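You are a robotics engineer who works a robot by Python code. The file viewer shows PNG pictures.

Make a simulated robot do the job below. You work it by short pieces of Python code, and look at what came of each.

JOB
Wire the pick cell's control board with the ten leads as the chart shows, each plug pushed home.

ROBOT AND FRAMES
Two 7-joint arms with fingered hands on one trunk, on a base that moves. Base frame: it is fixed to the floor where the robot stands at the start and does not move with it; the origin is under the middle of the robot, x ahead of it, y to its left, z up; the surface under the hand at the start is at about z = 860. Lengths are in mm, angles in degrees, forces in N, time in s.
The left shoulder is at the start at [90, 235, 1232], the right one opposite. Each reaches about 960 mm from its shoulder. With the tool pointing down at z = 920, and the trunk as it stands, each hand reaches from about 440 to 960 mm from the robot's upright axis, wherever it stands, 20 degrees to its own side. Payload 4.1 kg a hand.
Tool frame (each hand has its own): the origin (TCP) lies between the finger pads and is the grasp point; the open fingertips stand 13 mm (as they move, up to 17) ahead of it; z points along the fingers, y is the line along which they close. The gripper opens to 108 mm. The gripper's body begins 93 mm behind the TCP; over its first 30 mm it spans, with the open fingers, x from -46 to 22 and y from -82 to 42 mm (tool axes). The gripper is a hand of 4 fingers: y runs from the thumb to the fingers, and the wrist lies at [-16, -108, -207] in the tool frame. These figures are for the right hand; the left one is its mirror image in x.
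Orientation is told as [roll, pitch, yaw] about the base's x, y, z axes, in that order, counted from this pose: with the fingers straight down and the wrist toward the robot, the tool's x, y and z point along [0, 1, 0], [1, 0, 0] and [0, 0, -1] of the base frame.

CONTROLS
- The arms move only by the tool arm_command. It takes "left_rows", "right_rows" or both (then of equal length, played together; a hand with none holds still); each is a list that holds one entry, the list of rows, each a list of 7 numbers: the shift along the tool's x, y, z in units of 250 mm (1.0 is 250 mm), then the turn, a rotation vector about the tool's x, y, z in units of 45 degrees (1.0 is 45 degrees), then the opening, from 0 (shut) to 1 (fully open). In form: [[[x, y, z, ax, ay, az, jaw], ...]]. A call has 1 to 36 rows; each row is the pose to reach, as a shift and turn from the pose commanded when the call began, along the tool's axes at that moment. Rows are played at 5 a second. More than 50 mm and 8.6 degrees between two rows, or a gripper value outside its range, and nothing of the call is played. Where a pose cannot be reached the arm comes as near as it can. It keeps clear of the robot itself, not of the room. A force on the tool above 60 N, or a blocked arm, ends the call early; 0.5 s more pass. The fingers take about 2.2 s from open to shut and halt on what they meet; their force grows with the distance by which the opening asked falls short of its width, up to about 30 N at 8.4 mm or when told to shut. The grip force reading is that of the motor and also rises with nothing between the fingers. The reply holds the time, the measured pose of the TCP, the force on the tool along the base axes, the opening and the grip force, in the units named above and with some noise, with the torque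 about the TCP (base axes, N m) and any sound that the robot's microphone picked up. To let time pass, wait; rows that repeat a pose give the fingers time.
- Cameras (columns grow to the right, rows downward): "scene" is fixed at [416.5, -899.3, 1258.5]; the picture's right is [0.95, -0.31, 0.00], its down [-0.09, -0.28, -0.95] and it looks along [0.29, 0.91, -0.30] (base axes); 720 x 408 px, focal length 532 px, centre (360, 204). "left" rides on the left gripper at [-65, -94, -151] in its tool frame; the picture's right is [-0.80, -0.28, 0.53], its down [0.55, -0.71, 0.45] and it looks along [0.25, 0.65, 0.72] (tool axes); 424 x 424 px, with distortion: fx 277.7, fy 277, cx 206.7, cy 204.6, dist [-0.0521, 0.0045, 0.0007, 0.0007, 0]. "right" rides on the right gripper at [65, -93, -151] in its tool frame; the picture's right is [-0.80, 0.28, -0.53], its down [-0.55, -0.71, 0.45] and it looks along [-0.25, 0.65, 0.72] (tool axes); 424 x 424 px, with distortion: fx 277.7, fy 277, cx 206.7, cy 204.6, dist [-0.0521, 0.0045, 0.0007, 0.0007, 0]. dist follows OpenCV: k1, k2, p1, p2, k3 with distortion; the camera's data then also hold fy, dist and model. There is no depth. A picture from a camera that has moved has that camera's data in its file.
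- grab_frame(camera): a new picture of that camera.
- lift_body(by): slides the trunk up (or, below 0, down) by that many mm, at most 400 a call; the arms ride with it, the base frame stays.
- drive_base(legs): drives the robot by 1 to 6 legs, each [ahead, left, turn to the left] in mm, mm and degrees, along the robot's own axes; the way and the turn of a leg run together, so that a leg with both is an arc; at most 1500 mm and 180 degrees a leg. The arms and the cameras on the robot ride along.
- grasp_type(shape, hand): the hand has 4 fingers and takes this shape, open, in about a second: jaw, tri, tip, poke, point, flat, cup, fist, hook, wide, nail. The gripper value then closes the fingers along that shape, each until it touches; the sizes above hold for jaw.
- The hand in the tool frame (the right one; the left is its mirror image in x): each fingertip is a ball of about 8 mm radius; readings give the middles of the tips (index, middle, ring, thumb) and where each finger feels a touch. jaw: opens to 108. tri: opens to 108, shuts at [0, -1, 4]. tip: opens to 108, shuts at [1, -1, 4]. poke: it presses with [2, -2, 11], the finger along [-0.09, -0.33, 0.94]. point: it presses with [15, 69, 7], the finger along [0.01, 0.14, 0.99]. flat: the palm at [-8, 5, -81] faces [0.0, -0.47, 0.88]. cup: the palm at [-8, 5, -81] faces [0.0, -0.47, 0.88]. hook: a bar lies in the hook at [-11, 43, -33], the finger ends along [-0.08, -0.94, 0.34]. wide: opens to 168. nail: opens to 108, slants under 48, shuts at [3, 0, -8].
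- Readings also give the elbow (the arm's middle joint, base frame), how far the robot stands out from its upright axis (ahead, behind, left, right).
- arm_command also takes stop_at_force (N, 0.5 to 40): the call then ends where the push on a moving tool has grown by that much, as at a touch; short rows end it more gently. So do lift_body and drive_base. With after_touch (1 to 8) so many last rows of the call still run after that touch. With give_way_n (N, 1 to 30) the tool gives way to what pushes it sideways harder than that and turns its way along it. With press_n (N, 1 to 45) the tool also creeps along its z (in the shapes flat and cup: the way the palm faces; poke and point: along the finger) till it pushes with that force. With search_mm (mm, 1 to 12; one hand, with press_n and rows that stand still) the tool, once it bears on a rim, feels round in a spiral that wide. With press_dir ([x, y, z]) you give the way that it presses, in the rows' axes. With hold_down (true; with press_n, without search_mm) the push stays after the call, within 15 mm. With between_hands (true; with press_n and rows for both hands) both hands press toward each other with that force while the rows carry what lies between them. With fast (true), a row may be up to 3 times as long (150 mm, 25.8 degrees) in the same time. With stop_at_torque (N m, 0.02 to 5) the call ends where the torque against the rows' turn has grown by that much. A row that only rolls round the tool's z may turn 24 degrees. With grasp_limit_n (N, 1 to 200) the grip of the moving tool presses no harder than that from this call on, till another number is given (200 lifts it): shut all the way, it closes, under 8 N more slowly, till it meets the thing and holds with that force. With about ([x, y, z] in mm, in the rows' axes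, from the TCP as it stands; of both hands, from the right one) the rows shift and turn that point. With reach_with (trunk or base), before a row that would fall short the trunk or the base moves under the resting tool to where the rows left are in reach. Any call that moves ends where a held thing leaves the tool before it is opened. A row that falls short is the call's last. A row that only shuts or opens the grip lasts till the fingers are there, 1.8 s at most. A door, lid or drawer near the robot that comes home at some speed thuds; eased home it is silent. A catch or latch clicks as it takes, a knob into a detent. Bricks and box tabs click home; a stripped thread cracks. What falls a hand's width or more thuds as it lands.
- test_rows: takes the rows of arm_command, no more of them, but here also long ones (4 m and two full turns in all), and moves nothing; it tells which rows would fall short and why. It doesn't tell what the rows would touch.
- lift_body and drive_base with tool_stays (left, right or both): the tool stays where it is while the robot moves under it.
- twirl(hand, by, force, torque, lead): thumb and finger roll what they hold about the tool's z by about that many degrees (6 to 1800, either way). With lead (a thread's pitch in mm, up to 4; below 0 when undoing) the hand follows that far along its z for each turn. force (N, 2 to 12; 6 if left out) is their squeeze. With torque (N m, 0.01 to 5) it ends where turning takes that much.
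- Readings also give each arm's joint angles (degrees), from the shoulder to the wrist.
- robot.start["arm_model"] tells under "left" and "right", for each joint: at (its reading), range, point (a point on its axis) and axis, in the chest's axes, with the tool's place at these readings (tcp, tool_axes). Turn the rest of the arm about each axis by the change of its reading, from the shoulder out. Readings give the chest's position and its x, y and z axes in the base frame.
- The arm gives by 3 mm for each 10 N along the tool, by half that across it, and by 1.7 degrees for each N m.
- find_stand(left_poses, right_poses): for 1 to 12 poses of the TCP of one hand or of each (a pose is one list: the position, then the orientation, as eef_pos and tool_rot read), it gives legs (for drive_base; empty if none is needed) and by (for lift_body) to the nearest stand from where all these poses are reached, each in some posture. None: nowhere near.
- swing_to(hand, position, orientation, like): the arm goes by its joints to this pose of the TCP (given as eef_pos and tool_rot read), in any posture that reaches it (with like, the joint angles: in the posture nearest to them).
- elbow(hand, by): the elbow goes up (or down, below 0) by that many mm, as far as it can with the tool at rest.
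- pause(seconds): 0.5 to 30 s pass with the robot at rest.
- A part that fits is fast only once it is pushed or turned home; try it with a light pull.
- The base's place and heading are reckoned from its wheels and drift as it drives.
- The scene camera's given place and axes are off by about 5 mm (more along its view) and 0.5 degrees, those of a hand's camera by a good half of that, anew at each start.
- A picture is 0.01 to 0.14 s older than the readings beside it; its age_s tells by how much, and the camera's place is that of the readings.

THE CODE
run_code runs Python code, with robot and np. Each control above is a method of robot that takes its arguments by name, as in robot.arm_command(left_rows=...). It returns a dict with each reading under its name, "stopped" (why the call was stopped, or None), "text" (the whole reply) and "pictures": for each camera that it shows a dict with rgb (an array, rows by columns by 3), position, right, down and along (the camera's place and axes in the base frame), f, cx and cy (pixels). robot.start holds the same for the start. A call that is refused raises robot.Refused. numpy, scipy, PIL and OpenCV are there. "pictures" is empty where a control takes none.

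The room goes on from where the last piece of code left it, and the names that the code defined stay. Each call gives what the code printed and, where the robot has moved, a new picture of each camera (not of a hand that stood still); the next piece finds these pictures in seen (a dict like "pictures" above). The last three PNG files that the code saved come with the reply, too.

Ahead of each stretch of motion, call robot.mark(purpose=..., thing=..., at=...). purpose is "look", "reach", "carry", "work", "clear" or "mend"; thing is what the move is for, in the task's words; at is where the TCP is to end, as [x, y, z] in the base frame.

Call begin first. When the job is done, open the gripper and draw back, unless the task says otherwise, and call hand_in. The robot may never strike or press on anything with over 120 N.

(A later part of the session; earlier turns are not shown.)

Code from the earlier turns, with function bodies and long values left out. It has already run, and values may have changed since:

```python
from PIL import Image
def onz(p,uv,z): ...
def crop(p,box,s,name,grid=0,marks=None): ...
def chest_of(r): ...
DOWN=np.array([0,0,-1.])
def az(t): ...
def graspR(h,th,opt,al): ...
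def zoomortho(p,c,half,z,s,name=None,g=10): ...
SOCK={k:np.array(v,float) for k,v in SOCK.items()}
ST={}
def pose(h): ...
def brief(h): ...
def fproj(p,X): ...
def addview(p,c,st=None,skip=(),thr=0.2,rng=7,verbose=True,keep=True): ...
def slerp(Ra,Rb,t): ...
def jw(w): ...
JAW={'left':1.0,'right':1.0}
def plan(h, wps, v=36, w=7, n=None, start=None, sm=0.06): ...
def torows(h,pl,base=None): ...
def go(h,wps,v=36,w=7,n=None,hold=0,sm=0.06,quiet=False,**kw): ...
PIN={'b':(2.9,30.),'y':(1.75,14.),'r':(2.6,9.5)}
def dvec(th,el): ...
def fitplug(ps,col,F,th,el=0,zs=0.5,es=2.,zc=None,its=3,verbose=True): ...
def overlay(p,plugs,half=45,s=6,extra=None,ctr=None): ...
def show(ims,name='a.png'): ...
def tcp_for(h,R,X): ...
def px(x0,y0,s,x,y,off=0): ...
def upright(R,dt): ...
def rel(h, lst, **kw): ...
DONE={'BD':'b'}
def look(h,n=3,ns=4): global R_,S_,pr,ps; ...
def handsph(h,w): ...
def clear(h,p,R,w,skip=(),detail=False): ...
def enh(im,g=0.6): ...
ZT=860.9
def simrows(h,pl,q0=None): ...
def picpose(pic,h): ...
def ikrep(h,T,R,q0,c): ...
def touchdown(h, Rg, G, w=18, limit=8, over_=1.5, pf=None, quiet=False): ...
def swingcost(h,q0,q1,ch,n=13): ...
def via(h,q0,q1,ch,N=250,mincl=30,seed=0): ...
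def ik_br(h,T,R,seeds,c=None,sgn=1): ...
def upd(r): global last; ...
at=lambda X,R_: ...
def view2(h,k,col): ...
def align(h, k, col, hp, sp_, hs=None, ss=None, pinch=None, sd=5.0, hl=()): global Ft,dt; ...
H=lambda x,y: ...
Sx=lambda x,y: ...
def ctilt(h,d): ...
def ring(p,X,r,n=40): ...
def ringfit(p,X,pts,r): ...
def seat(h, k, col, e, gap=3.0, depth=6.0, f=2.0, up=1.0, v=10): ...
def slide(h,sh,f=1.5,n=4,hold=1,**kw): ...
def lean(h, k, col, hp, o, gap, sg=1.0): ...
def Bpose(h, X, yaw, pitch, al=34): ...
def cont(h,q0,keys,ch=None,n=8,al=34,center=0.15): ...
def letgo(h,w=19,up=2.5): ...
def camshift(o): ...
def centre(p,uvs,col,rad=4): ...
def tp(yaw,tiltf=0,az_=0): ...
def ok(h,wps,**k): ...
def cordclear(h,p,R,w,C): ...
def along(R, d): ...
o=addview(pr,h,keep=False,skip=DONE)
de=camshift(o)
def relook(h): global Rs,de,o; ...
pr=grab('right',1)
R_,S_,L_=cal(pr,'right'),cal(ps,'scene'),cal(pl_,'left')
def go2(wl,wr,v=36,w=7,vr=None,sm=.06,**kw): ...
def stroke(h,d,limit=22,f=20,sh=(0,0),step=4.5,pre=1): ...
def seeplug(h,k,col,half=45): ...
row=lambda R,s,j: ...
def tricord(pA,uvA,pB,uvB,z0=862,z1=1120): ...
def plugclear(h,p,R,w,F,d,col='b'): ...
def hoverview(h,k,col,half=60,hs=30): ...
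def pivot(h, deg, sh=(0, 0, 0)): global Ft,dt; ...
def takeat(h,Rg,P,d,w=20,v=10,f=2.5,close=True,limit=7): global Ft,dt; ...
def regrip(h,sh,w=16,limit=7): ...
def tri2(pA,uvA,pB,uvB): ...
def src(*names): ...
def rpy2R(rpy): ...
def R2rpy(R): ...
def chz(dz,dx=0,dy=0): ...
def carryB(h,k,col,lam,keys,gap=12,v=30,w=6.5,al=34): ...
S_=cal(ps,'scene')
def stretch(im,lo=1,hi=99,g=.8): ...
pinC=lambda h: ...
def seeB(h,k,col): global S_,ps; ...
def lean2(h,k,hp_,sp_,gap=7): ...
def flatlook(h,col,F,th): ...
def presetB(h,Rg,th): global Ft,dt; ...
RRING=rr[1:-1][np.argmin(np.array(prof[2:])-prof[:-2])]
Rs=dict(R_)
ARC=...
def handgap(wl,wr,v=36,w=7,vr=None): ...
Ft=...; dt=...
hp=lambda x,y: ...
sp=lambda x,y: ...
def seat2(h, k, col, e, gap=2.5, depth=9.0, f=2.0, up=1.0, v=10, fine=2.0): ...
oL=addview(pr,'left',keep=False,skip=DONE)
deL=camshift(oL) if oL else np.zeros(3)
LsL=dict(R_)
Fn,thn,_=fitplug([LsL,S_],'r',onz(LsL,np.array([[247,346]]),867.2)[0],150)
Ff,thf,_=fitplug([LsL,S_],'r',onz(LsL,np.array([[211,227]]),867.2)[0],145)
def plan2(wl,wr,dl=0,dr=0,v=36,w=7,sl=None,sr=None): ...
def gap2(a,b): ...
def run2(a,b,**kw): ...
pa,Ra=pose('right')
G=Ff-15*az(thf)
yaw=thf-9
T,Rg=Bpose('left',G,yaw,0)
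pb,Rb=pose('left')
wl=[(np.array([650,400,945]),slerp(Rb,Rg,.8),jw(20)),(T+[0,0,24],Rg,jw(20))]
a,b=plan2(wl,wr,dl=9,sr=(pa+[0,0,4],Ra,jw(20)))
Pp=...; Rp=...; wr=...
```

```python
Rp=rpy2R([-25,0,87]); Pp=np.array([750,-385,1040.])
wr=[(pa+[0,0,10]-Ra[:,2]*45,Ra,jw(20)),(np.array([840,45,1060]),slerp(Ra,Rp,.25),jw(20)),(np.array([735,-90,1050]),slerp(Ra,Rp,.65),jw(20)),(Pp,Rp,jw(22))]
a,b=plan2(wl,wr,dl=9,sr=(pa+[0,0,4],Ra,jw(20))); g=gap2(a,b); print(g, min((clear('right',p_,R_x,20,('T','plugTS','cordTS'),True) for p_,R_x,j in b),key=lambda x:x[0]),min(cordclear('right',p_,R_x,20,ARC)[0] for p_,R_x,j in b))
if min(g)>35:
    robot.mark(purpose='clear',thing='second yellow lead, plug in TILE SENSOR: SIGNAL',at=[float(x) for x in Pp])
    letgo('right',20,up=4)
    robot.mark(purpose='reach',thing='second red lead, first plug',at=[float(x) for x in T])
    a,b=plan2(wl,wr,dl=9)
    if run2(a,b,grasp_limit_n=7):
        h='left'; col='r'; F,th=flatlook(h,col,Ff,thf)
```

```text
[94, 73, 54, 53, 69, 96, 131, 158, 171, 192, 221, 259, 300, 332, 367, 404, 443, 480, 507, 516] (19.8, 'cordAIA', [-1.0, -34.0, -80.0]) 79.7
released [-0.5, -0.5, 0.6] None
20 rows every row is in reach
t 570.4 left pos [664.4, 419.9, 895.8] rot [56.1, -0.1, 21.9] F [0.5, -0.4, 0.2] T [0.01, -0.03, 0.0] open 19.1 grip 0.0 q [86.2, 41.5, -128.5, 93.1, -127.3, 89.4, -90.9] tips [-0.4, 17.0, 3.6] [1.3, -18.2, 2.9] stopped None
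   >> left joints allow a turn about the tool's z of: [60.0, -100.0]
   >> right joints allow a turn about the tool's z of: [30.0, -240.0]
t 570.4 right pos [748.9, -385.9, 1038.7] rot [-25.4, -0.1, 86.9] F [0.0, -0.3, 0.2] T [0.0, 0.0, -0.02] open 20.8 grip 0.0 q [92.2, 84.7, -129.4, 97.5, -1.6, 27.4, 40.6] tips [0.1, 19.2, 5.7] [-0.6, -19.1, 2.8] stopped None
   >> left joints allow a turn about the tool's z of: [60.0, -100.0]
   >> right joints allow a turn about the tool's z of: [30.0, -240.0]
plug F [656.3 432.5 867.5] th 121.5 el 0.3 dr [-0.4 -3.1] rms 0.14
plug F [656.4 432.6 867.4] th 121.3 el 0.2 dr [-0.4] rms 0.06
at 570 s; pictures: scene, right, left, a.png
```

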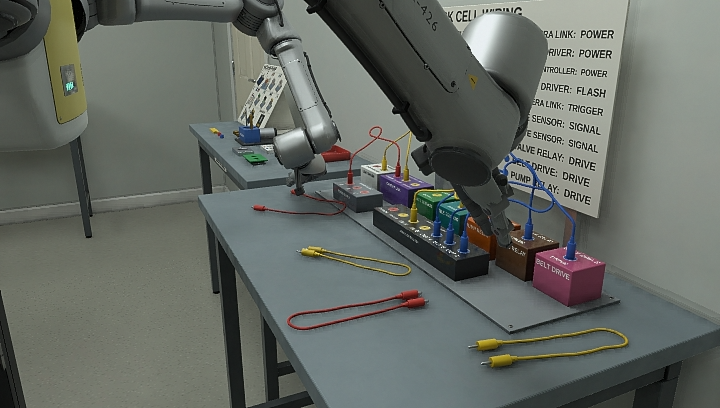

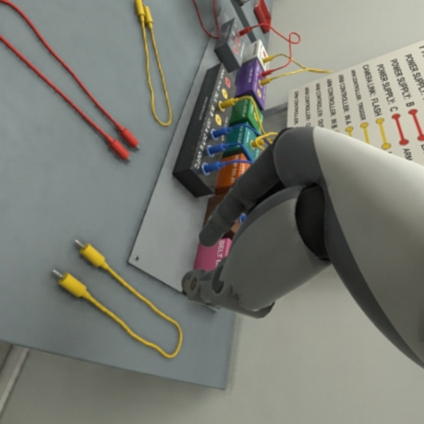

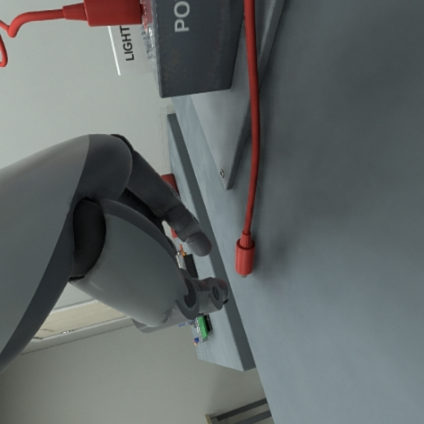

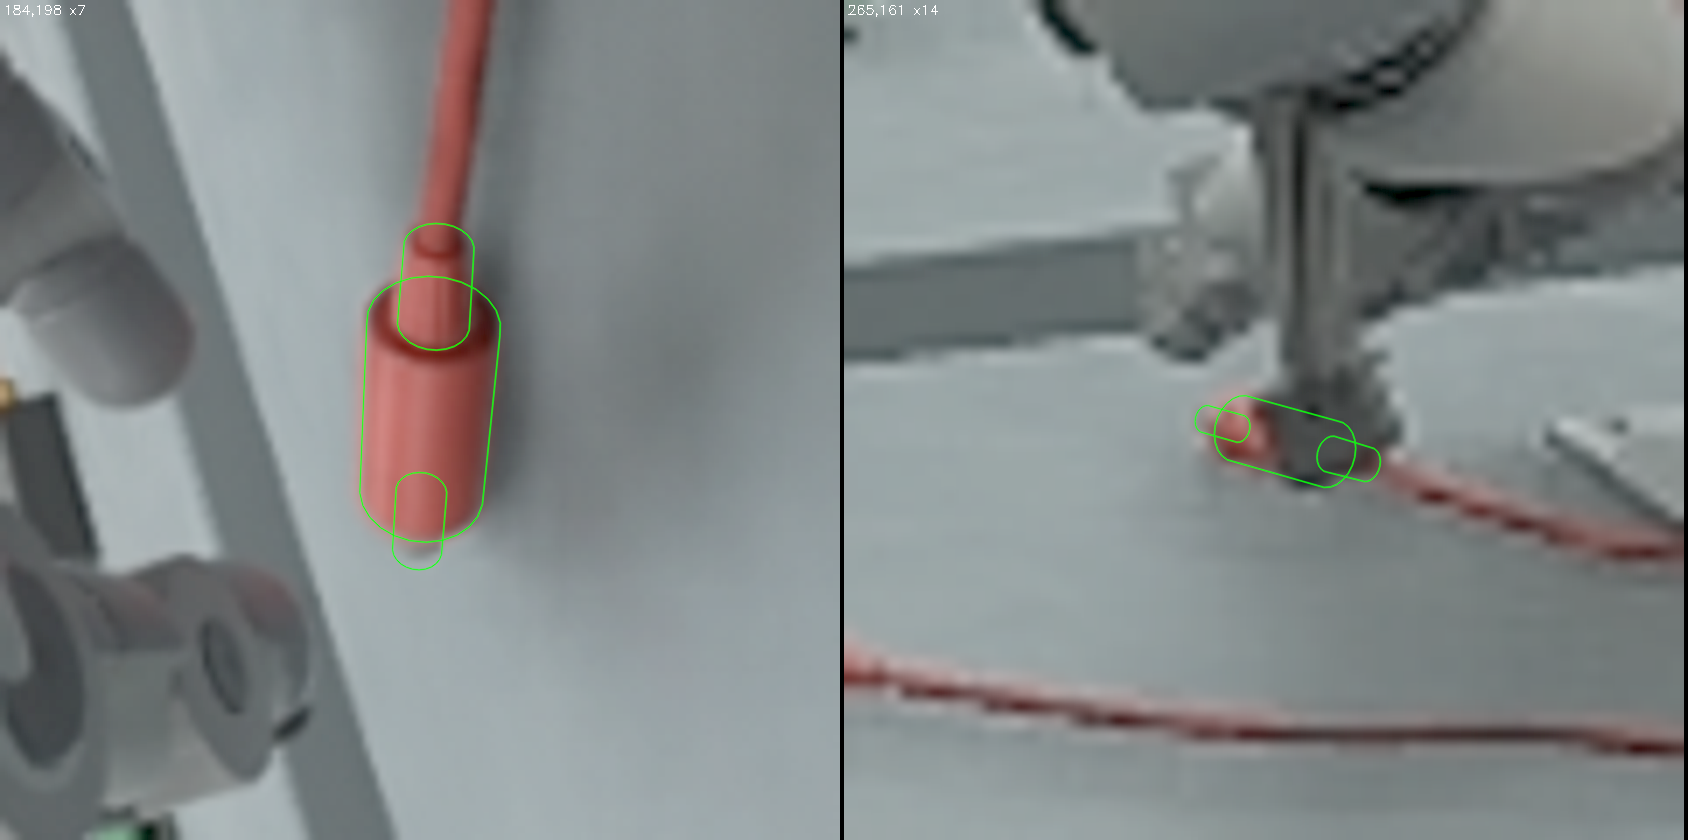

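```python
k='PB'; lam=200; yaw=112.5
G=F-15*az(th); G[2]=867.2; Rg=graspR(h,yaw,'B',34); presetB(h,Rg,th); print(Ft,dt)
keys=[([668,410,925],117,25),([700,350,975],150,65),([760,295,965],190,88)]
wps,Ti=carryB(h,k,col,lam,keys,gap=9); T=tcp_for(h,Rg,G)
pl=plan(h,[(T,Rg,0)]+wps,v=32,w=7); simrows(h,pl); print([clear(h,a,b,8,('table','board'),True)[:2] for a,b,j in pl[::2]])
def pickB(h,Rg,G,wps,thing,at,v=32,w=7,wd=20):
    T=tcp_for(h,Rg,G)
    if not ok(h,[(T-[0,0,2],Rg,0)]+wps): return False
    touchdown(h,Rg,G,w=wd,limit=8,pf=4)
    robot.mark(purpose='carry',thing=thing,at=[float(x) for x in at])
    rel(h,[([0,0,3],0.),([0,0,9],0.),([0,0,15],0.)]); print(ST[h+'_touch']); tl=ctilt(h,dt)
    if tl is None or tl>=20: return False
    go(h,wps,v=v,w=w); ctilt(h,dt); return True
if pickB(h,Rg,G,wps,'second red lead, first plug to POWER SUPPLY: B',Ti): seeB(h,k,col)
```

```text
[ 5.7 -2.2 16.7] [ 0.6 -0.1  0.8]
sim: q [80, 40, -99, 83, -124, 100, 5] worst 0 minmarg 15 arm 76 maxstep 7 elbow [ 576.  368. 1290.]
[(21.7, 'psu'), (13.9, 'psu'), (38.5, 'psu'), (54.8, 'cordPA'), (65.3, 'cordPA'), (68.2, 'psu'), (67.8, 'psu'), (61.8, 'cordPA'), (45.8, 'cordPA'), (30.2, 'cordPA'), (18.2, 'cordPA'), (12.1, 'cordPA')]
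24 rows: every row is in reach
down [ 0.6 -1.1  0.8] [0.2, 0.7, 0.3] stop [[-2.9, 19.3, 12.5], None, None, None]
t 574.8 left pos [664.1, 417.4, 870.9] rot [56.3, -0.1, 22.4] F [1.5, 0.1, 5.5] T [0.07, 0.03, 0.01] open 8.1 grip 7.6 q [83.3, 39.2, -128.3, 89.3, -127.6, 88.7, -90.5] tips [-1.4, 11.3, 4.4] [-0.2, -13.8, 3.0] stopped None
   >> left_touch: [[-1.6, 8.0, 5.9], -, -, [-1.5, -8.3, 6.2]]
   >> left joints allow a turn about the tool's z of: [60.0, -100.0]
moved [-1.1  0.   1.5]
contact vec idx [-0.2 -3.3  1.5] thumb [-1.3  5.5  3.2] touch dist 16.3 tips 25.2
[[-2.5, 6.8, 5.4], None, None, [-1.2, -6.2, 5.1]]
tilt idx 12 thumb 18 mean 15 | axial -0.2 -0.4 | touch dist 13.1 tips 24.3
t 580.9 left pos [782.4, 284.6, 942.6] rot [-33.8, -4.3, 110.2] F [-1.0, -0.3, 0.4] T [0.0, -0.01, -0.05] open 10.0 grip 3.9 q [80.4, 40.4, -99.7, 83.5, -123.4, 100.2, 5.5] tips [-1.2, 12.2, 4.7] [-0.2, -13.9, 3.6] stopped None
   >> left_touch: [[-2.2, 5.7, 3.2], -, -, [-1.5, -6.2, 4.1]]
   >> left joints allow a turn about the tool's z of: [100.0, -230.0]
   err [ 0.6 -1.2  0.3] ang 0.3
tilt idx -0 thumb 10 mean 5 | axial -1.3 -0.9 | touch dist 12.0 tips 26.1
left PC(-1.4,-2.3|0.12) LP(-1.6,-3.9|0.02)
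de [1.2 2.  1.3]
tip-sock [-1.8  0.9  8.5]
scene crop [341 160] x20 off 804
at 581 s; pictures: scene, left, c.png, a.png
```

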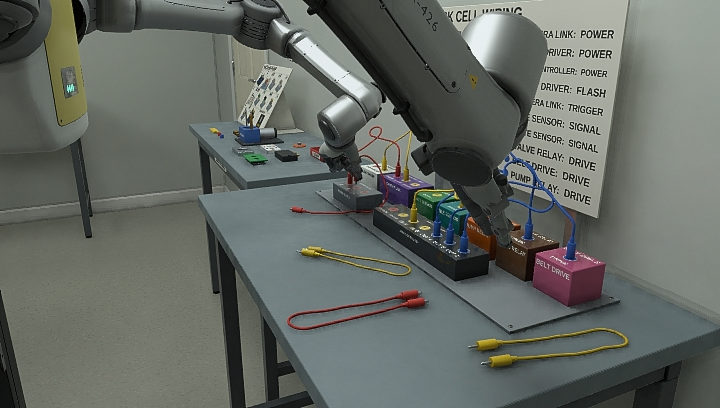

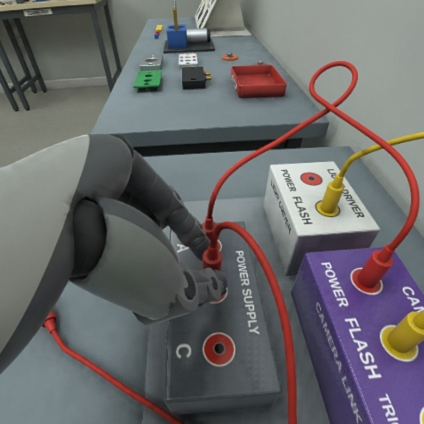

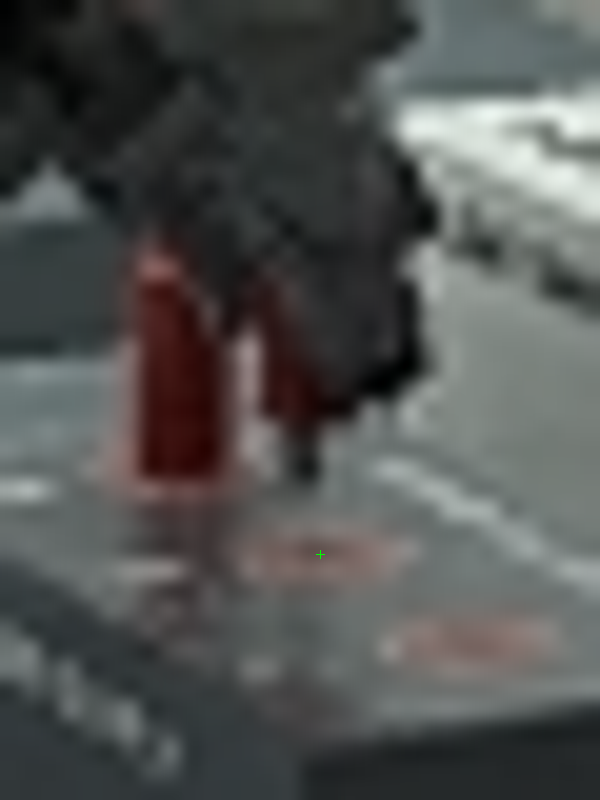

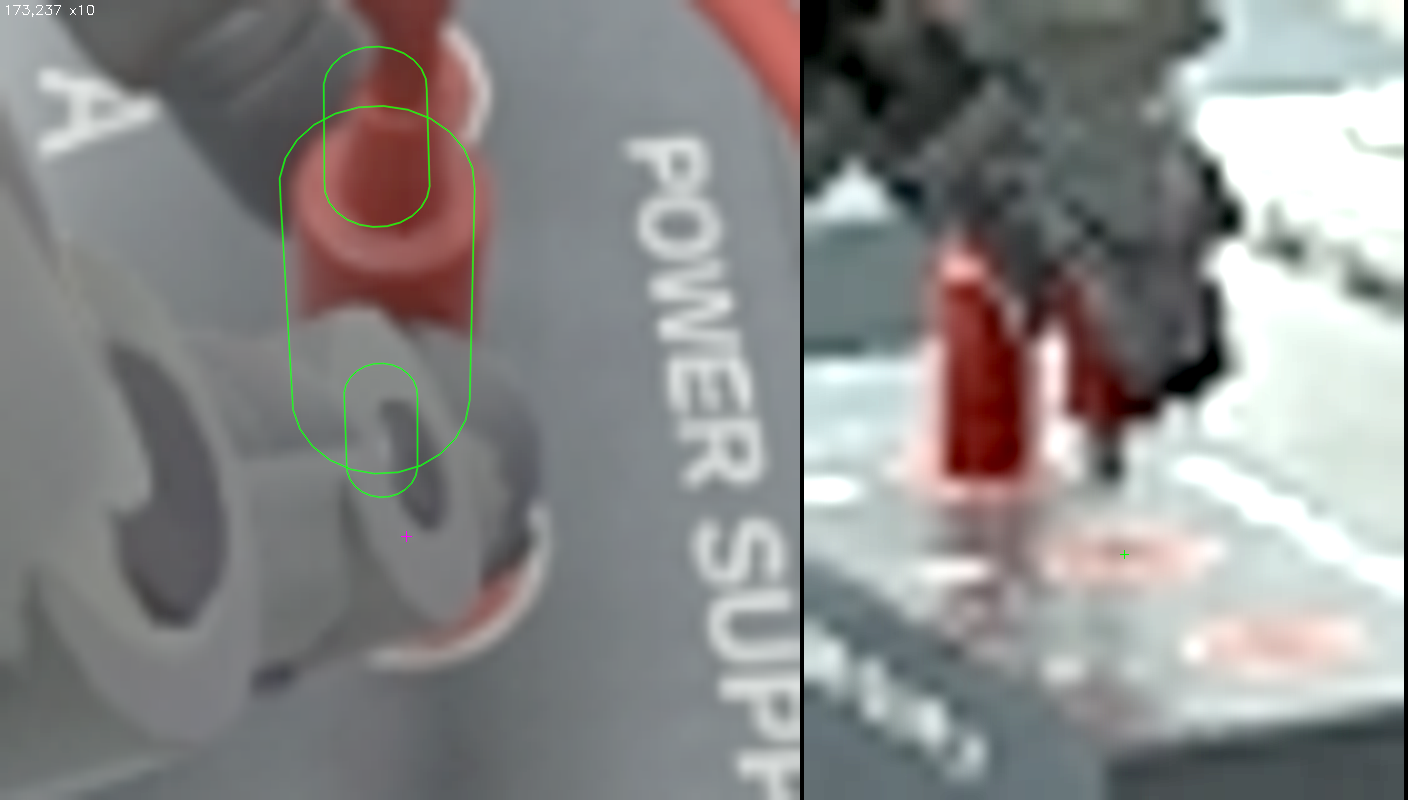

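```python
hp=lambda x,y:px(173,237,10,x,y); sp=lambda x,y:px(341,160,20,x,y,804)
uvs=ringfit(R_,SOCK[k],[hp(372,662),hp(430,668),hp(490,645),hp(533,598),hp(551,540)],RRING)
e=align(h,k,col,[(-25,hp(393,195),.4),(-35,hp(400,90),1.3)],[(9.5,sp(1103,480),.4),(0,sp(1108,410),.5)],hs=[(SOCK[a],o[a]) for a in o]+[(SOCK[k],uvs)],ss=sp(1126,554),sd=6)
p,R=picpose(pr,h); P=[(p+de+R@Ft,R@dt,col)]; c=SOCK[k]+[0,0,22]
show([enh(overlay(Rs,P,half=40,s=10,extra=[SOCK[k]],ctr=c)),enh(overlay(S_,P,half=20,s=20,extra=[SOCK[k]],ctr=c))])
```

```text
ring off [-1.2 -2.4] res [-0.1  0.1  0.1 -0.1  0. ]
e [ 3.4 -1.4 -8.7] sd [0.9 1.7 0.8] dir [ -6.1   2.6 -99.8] delta [1.2 1.8 1.3] maxres 1.4
at 581 s; pictures: a.png
```

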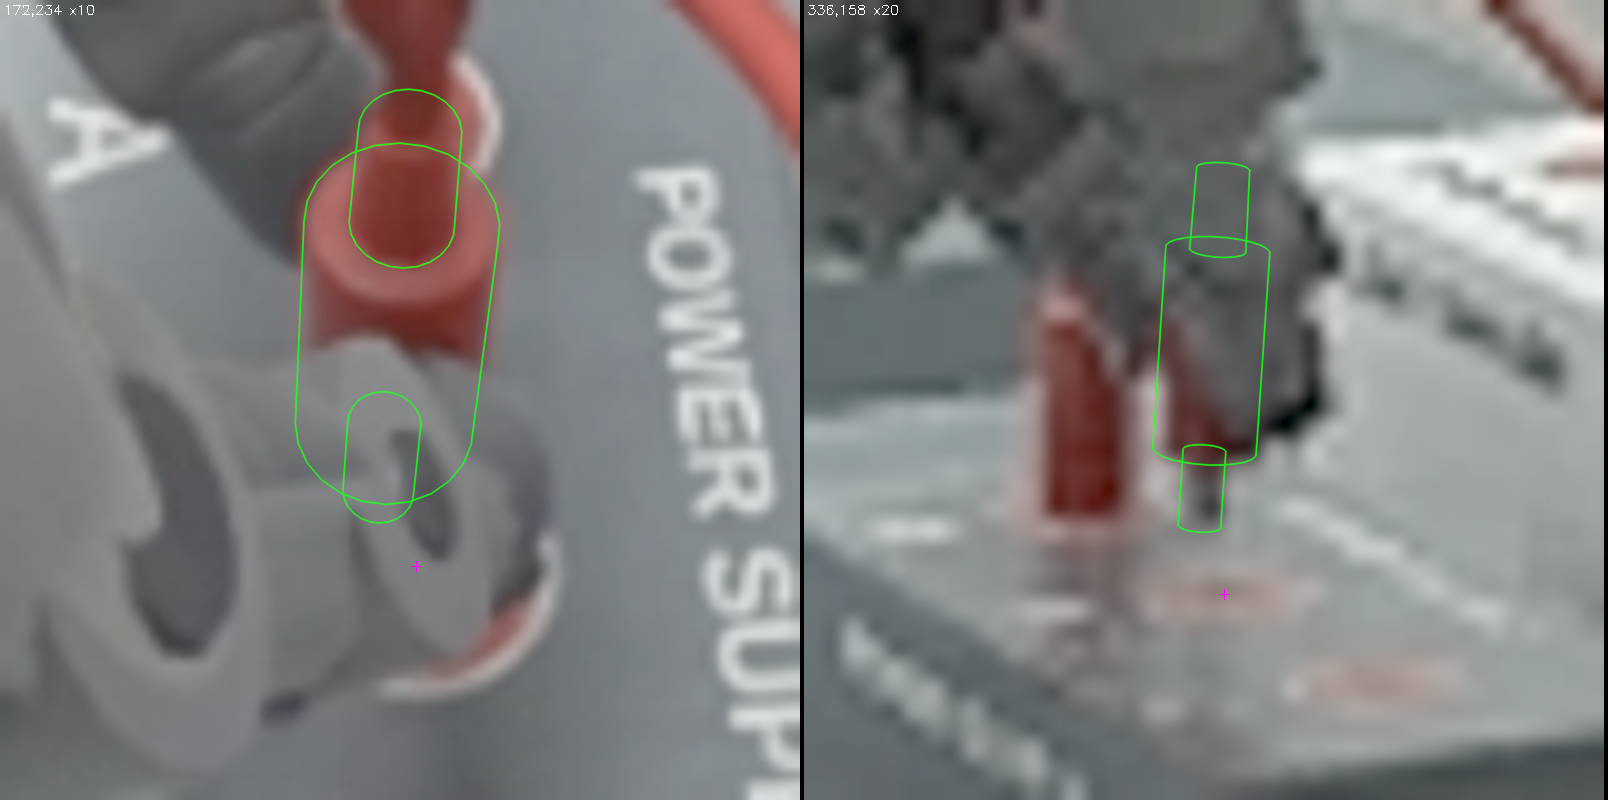

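```python
def near(h,col,e,gap=2.2,up=1.):
    p,R=pose(h); tip=p+R@(Ft+dt*PIN[col][1]); R2=slerp(R,upright(R,dt),up)
    go(h,[(tip+e+[0,0,gap]-R2@(Ft+dt*PIN[col][1]),R2,0.)],v=10,w=3,quiet=True); ctilt(h,dt)
robot.mark(purpose='work',thing='second red lead, plug into POWER SUPPLY: B',at=[float(x) for x in pose(h)[0]+e-[0,0,9.5]])
near(h,col,e); seeB(h,k,col)
```

```text
tilt idx 9 thumb 5 mean 7 | axial -1.2 0.3 | touch dist 11.6 tips 26.1
left PC(0.0,-0.6|0.18) LP(-0.4,-1.9|0.02)
de [-0.1  0.2  1.1]
tip-sock [1.1 0.6 1.7]
scene crop [341 160] x20 off 804
at 582 s; pictures: scene, left, c.png, a.png
```

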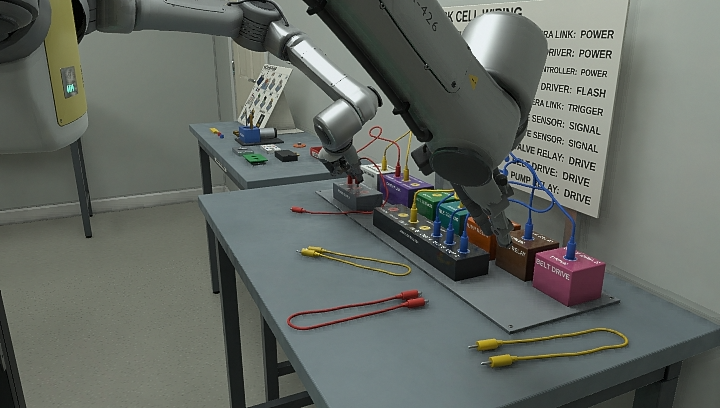

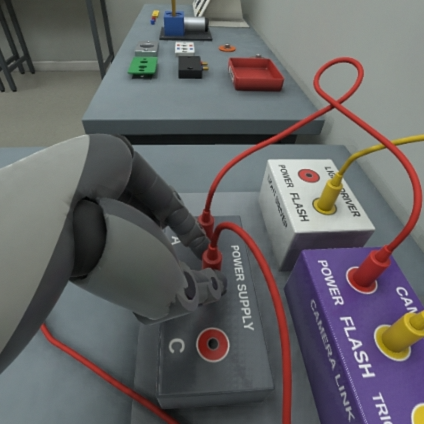

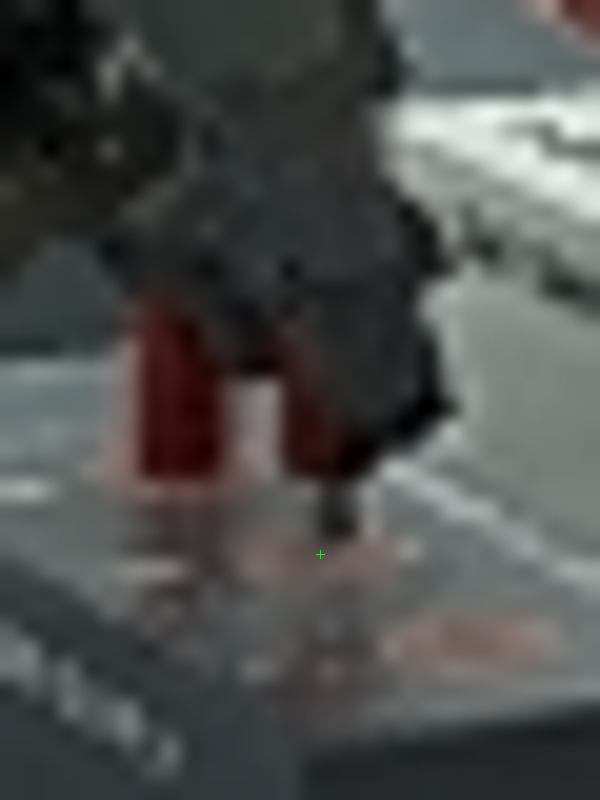

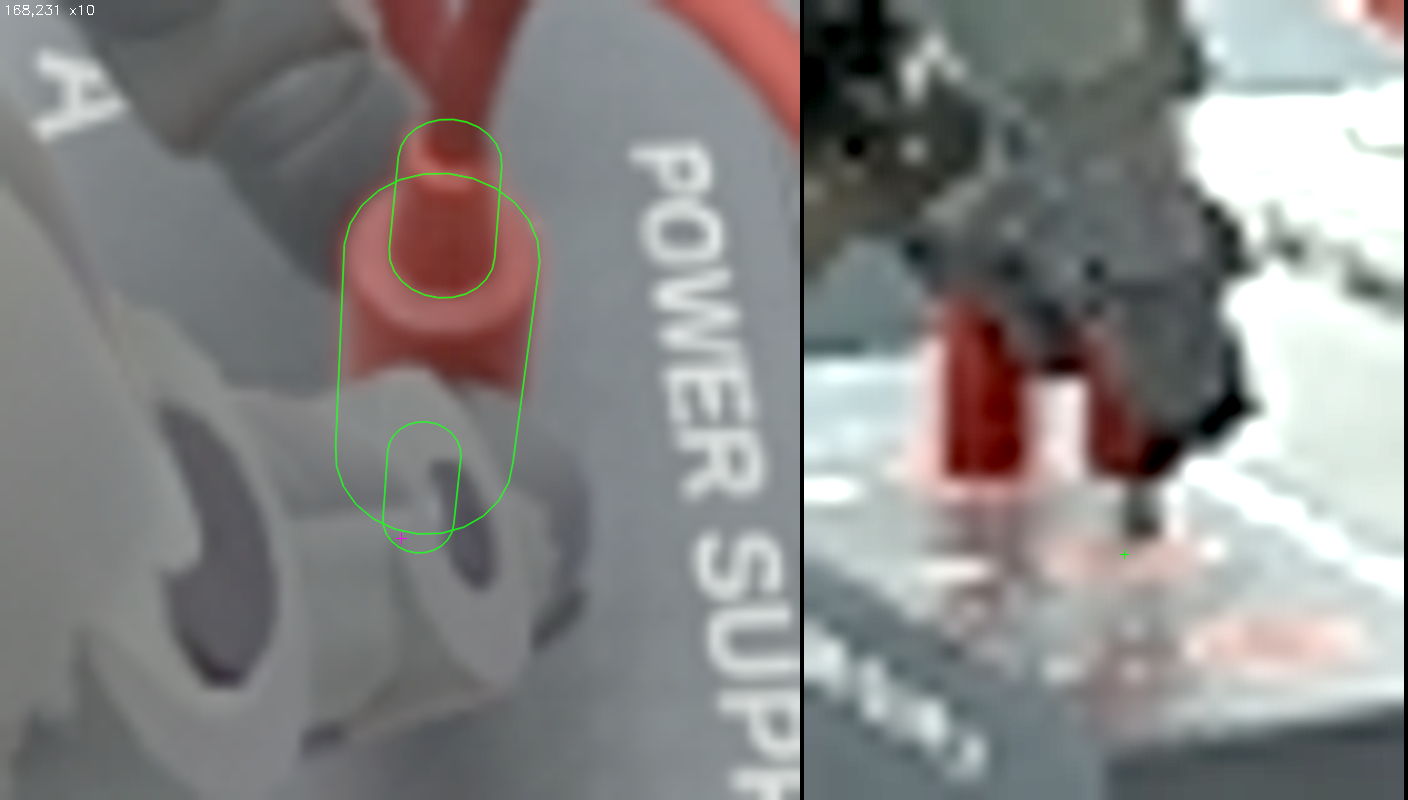

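```python
def lower(h,sh,depth,f=1.8,step=1.1):
    p0=pose(h)[0]; z=np.arange(step,depth+.01,step)
    rel(h,[([sh[0],sh[1],0],0.)]+[([sh[0],sh[1],-a],0.) for a in z],stop_at_force=f); brief(h); print('moved',pose(h)[0]-p0); ctilt(h,dt)
lower(h,(-1.1,-.5),6); seeB(h,k,col)
```

```text
t 583.5 left pos [782.5, 285.6, 931.7] rot [-36.7, -1.9, 110.3] F [0.1, 0.6, 0.8] T [0.0, 0.03, -0.01] open 10.3 grip 4.0 q [79.3, 40.6, -99.8, 84.7, -125.9, 98.6, 9.6] tips [-1.2, 12.2, 4.7] [-0.2, -13.9, 3.6] stopped stopped in row 6 (left hand): the force on the tool changed by as much as was asked; the commanded pose now lies on the row's line, as far along as the tool got
   >> left_touch: [[-1.3, 6.1, 3.3], -, -, [-1.0, -6.2, 4.3]]
   >> left joints allow a turn about the tool's z of: [90.0, -230.0]
   >> stopped in row 6 (left hand): the force on the tool changed by as much as was asked; the commanded pose now lies on the row's line, as far along as the tool got
moved [-2.1 -0.5 -3. ]
tilt idx -7 thumb 8 mean 0 | axial -1.0 -0.1 | touch dist 12.3 tips 26.1
left LP(-0.0,-2.9|0.02)
de [-0.7  1.2  1.2]
tip-sock [-0.7  0.  -0.6]
scene crop [341 160] x20 off 804
at 584 s; pictures: scene, c.png, a.png
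```

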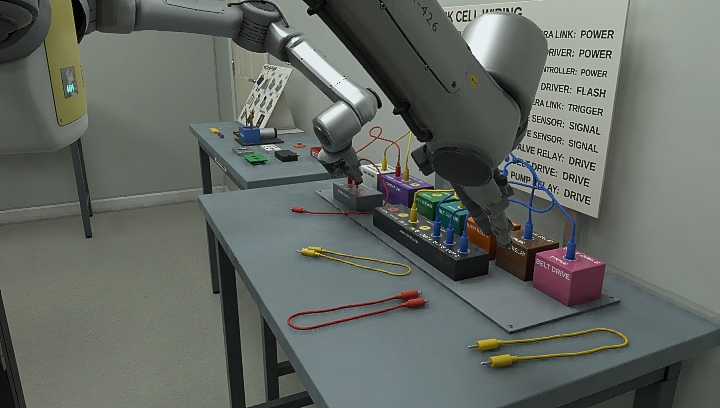

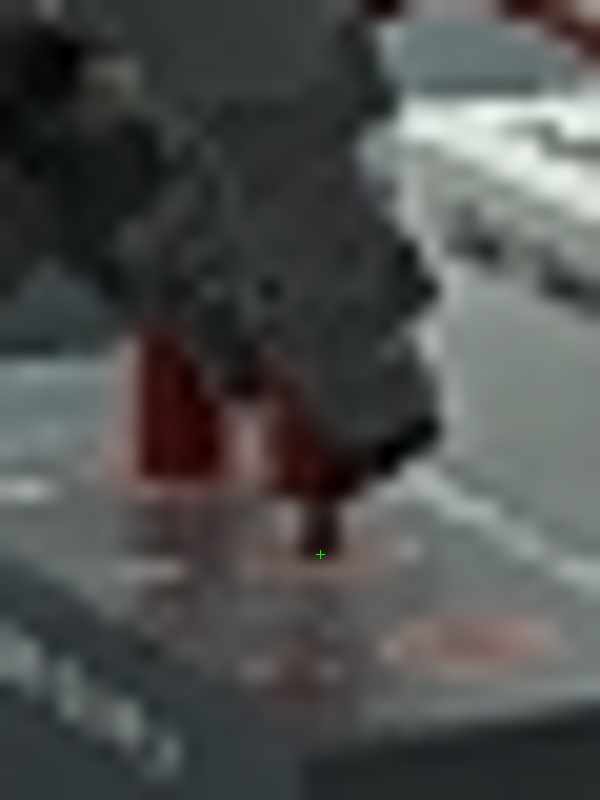

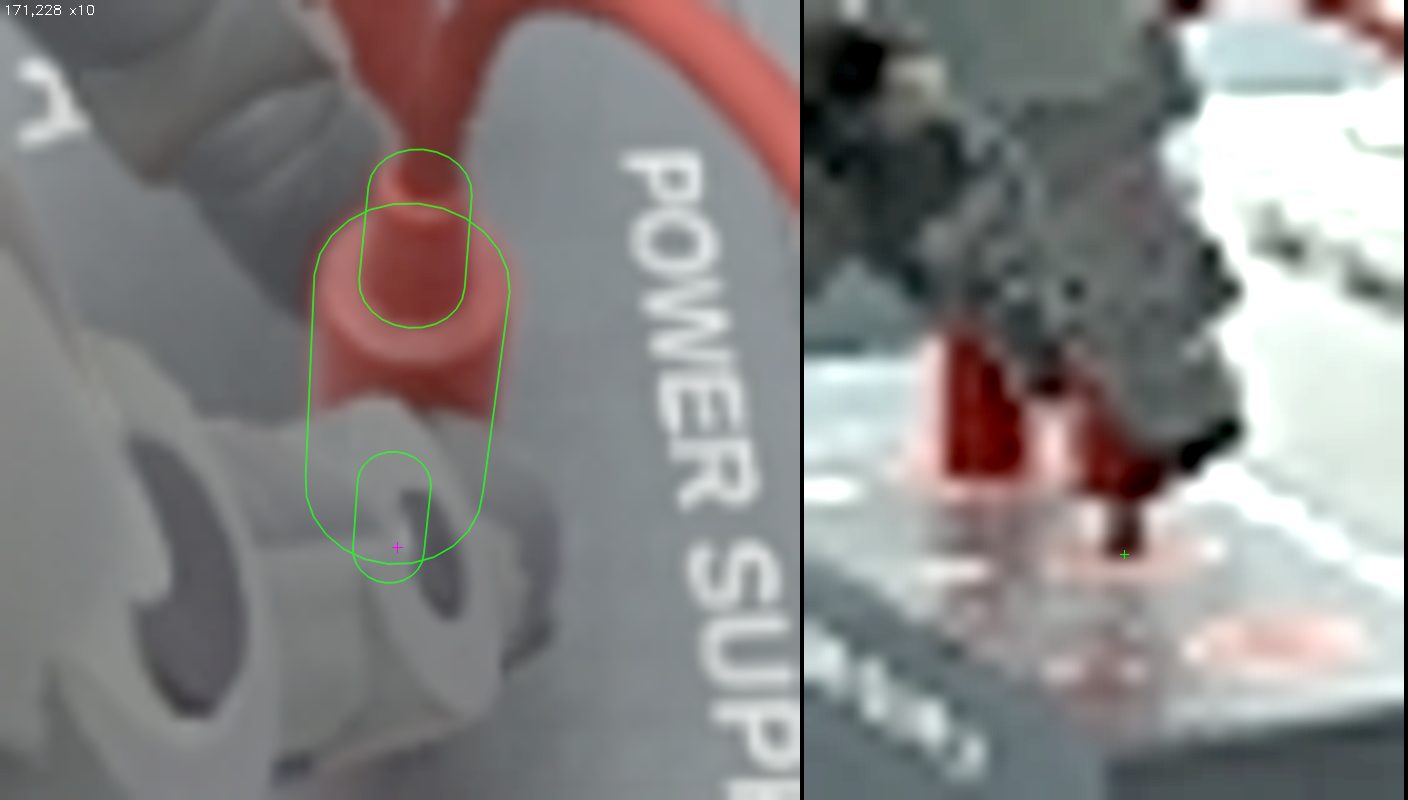

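```python
stroke(h,12.5,limit=16,f=15,sh=(.8,.2)); seeB(h,k,col)
```

```text
t 584.9 left pos [782.6, 283.9, 923.6] rot [-36.9, -1.8, 110.3] F [-3.1, -2.0, 7.5] T [-0.03, -0.02, -0.01] open 8.5 grip 15.9 q [78.4, 39.9, -100.0, 83.6, -126.4, 98.0, 9.8] tips [-3.4, 9.7, 4.0] [-0.9, -11.0, 3.0] stopped None
   >> left_touch: [[-4.1, 6.1, 5.2], -, -, [-2.5, -6.0, 5.4]]
   >> left joints allow a turn about the tool's z of: [90.0, -230.0]
moved [ 0.1 -1.7 -8.1]
tilt idx 20 thumb 29 mean 24 | axial 0.7 0.8 | touch dist 12.2 tips 20.9
left LP(-2.5,-4.9|0.02)
de [1.  1.3 2.5]
tip-sock [-1.3  0.2 -9.6]
scene crop [341 160] x20 off 804
at 585 s; pictures: scene, left, c.png, a.png
```

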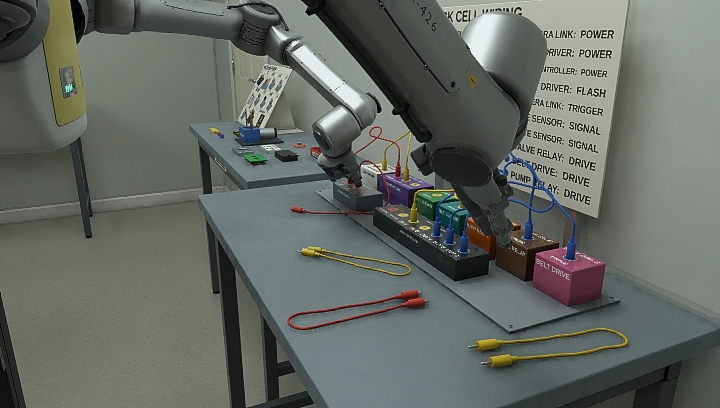

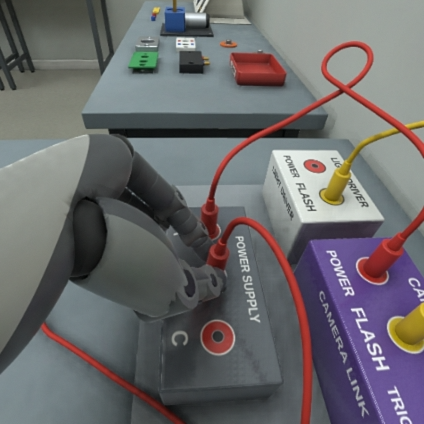

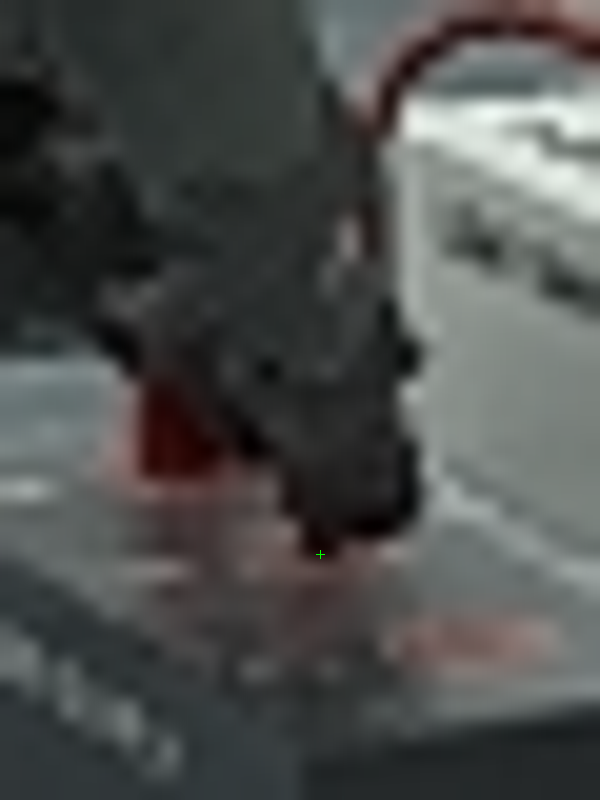

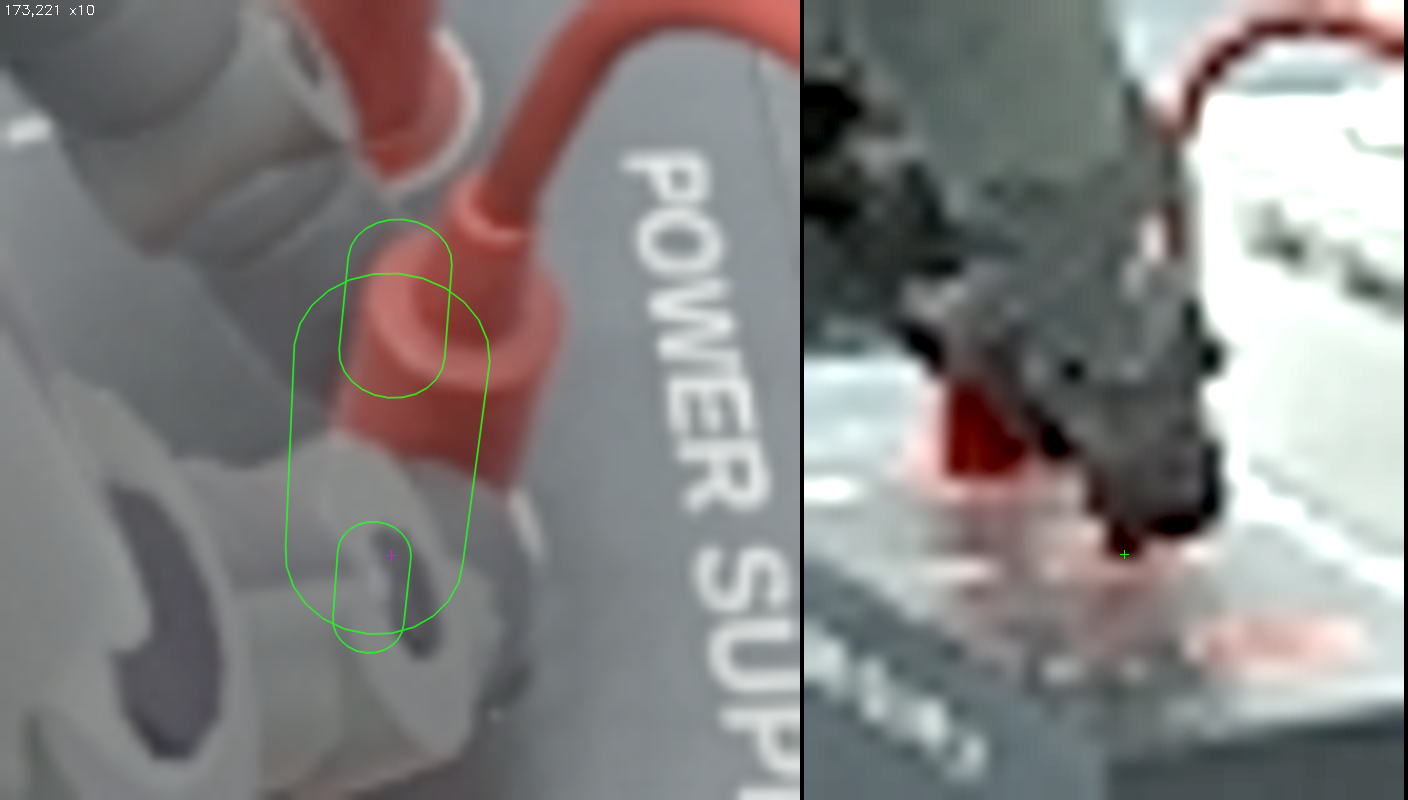

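```python
hp=lambda x,y:px(173,221,10,x,y); sp=lambda x,y:px(341,160,20,x,y,804)
o['PC']=np.array([217.6,336.3]); a=enh(crop(R_,(190,310,250,365),10,'c.png',marks=[o['PC'],fproj(Rs,SOCK['PC'])[0]])); Image.fromarray(a).save('a.png')
de=camshift(o); print(de); Rs=dict(R_); Rs['position']=R_['position']+de
u,gap,tc=lean2(h,k,[(-25,hp(466,305),.5),(-35,hp(497,205),1.)],[(-35,sp(1163,228),1.)],gap=5)
```

```text
[0.8 0.8 2.8]
top leans [9.9 1.1] gap 5.1 sd [1.4 5.2 2.2] res [ 0.2 -0.2 -0.2  0.3 -0.4  0.2  0. ]
tip centres - socket [-2.9 -0.1 15.5]
at 585 s; pictures: c.png, a.png
```

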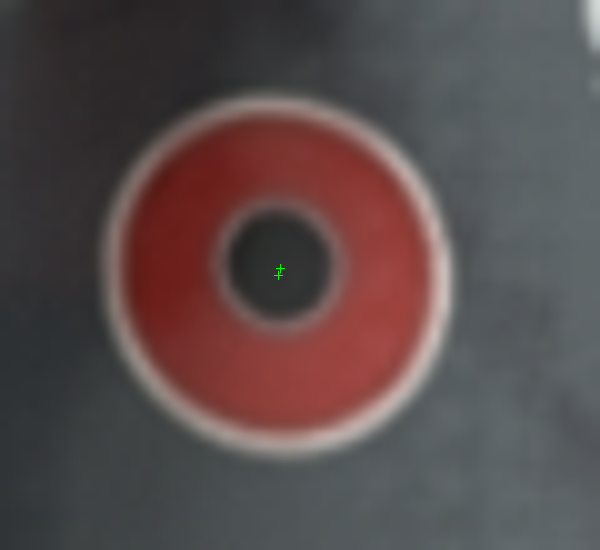

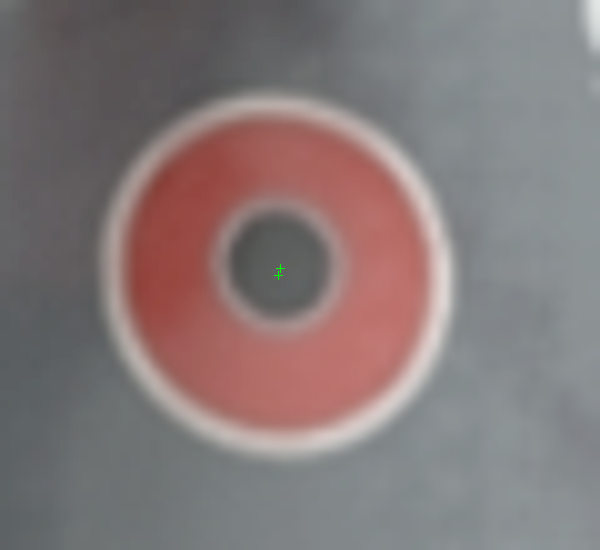

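```python
robot.mark(purpose='mend',thing='second red lead, plug in POWER SUPPLY: B: centred grip',at=[785.,286.,930.])
dt=pose(h)[1].T@DOWN
regrip(h,[2.0,.6,10.3]); seeB(h,k,col)
```

```text
t 588.7 left pos [784.8, 284.6, 930.2] rot [-36.7, -1.7, 110.3] F [-0.4, -2.3, 0.3] T [-0.03, -0.03, -0.01] open 7.8 grip 7.0 q [79.1, 40.4, -99.8, 84.1, -126.0, 98.2, 9.3] tips [-1.3, 13.6, 3.7] [-0.9, -11.0, 3.0] stopped None
   >> left_touch: [[-2.6, 8.7, 4.5], -, -, [-0.7, -4.3, 4.8]]
   >> left joints allow a turn about the tool's z of: [90.0, -230.0]
tilt idx 17 thumb 8 mean 13 | axial 0.0 1.3 | touch dist 13.1 tips 24.6
left LP(-0.1,-2.1|0.02)
de [-0.4  0.8  0.9]
tip-sock [ 1.2 -0.9 -2.1]
scene crop [341 160] x20 off 804
at 589 s; pictures: scene, left, c.png, a.png
```

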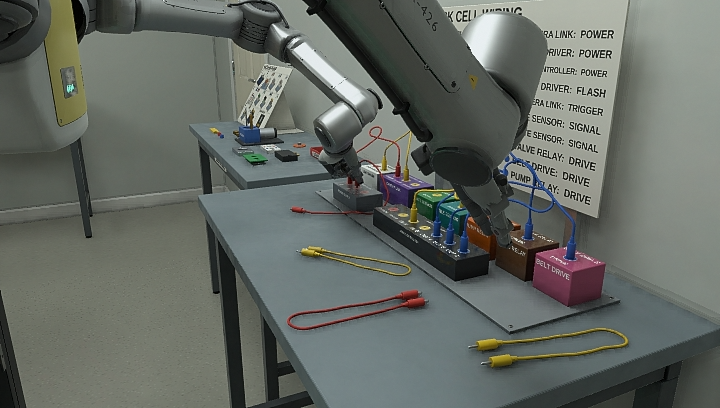

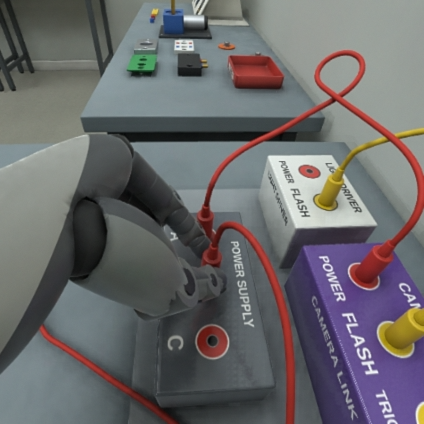

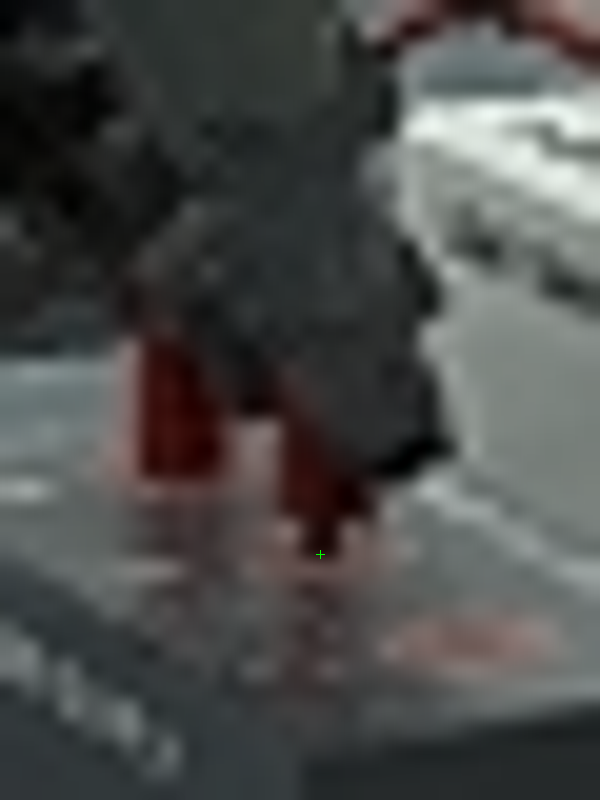

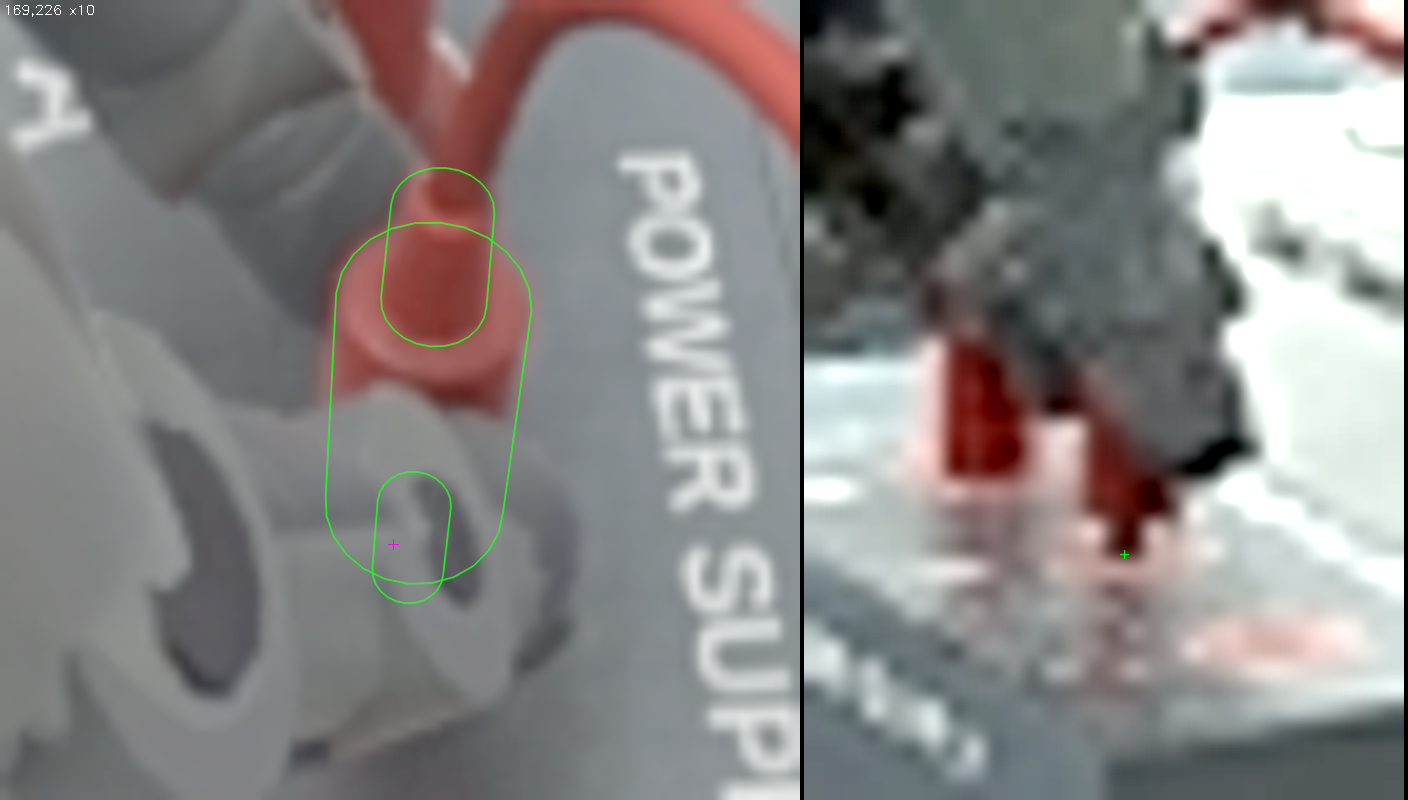

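```python
r=robot.grab_frame(camera='left'); print([k_ for k_ in r.keys()], r['text'][:1500]); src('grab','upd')
```

```text
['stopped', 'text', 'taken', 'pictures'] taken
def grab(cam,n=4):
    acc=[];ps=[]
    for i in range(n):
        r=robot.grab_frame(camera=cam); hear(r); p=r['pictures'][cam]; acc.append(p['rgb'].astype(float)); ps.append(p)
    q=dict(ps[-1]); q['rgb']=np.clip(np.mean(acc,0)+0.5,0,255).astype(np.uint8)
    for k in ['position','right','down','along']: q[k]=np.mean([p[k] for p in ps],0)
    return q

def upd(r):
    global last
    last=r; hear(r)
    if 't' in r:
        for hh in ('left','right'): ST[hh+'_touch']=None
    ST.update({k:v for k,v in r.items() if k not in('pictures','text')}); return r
at 589 s; pictures: none, as the robot has not moved
```

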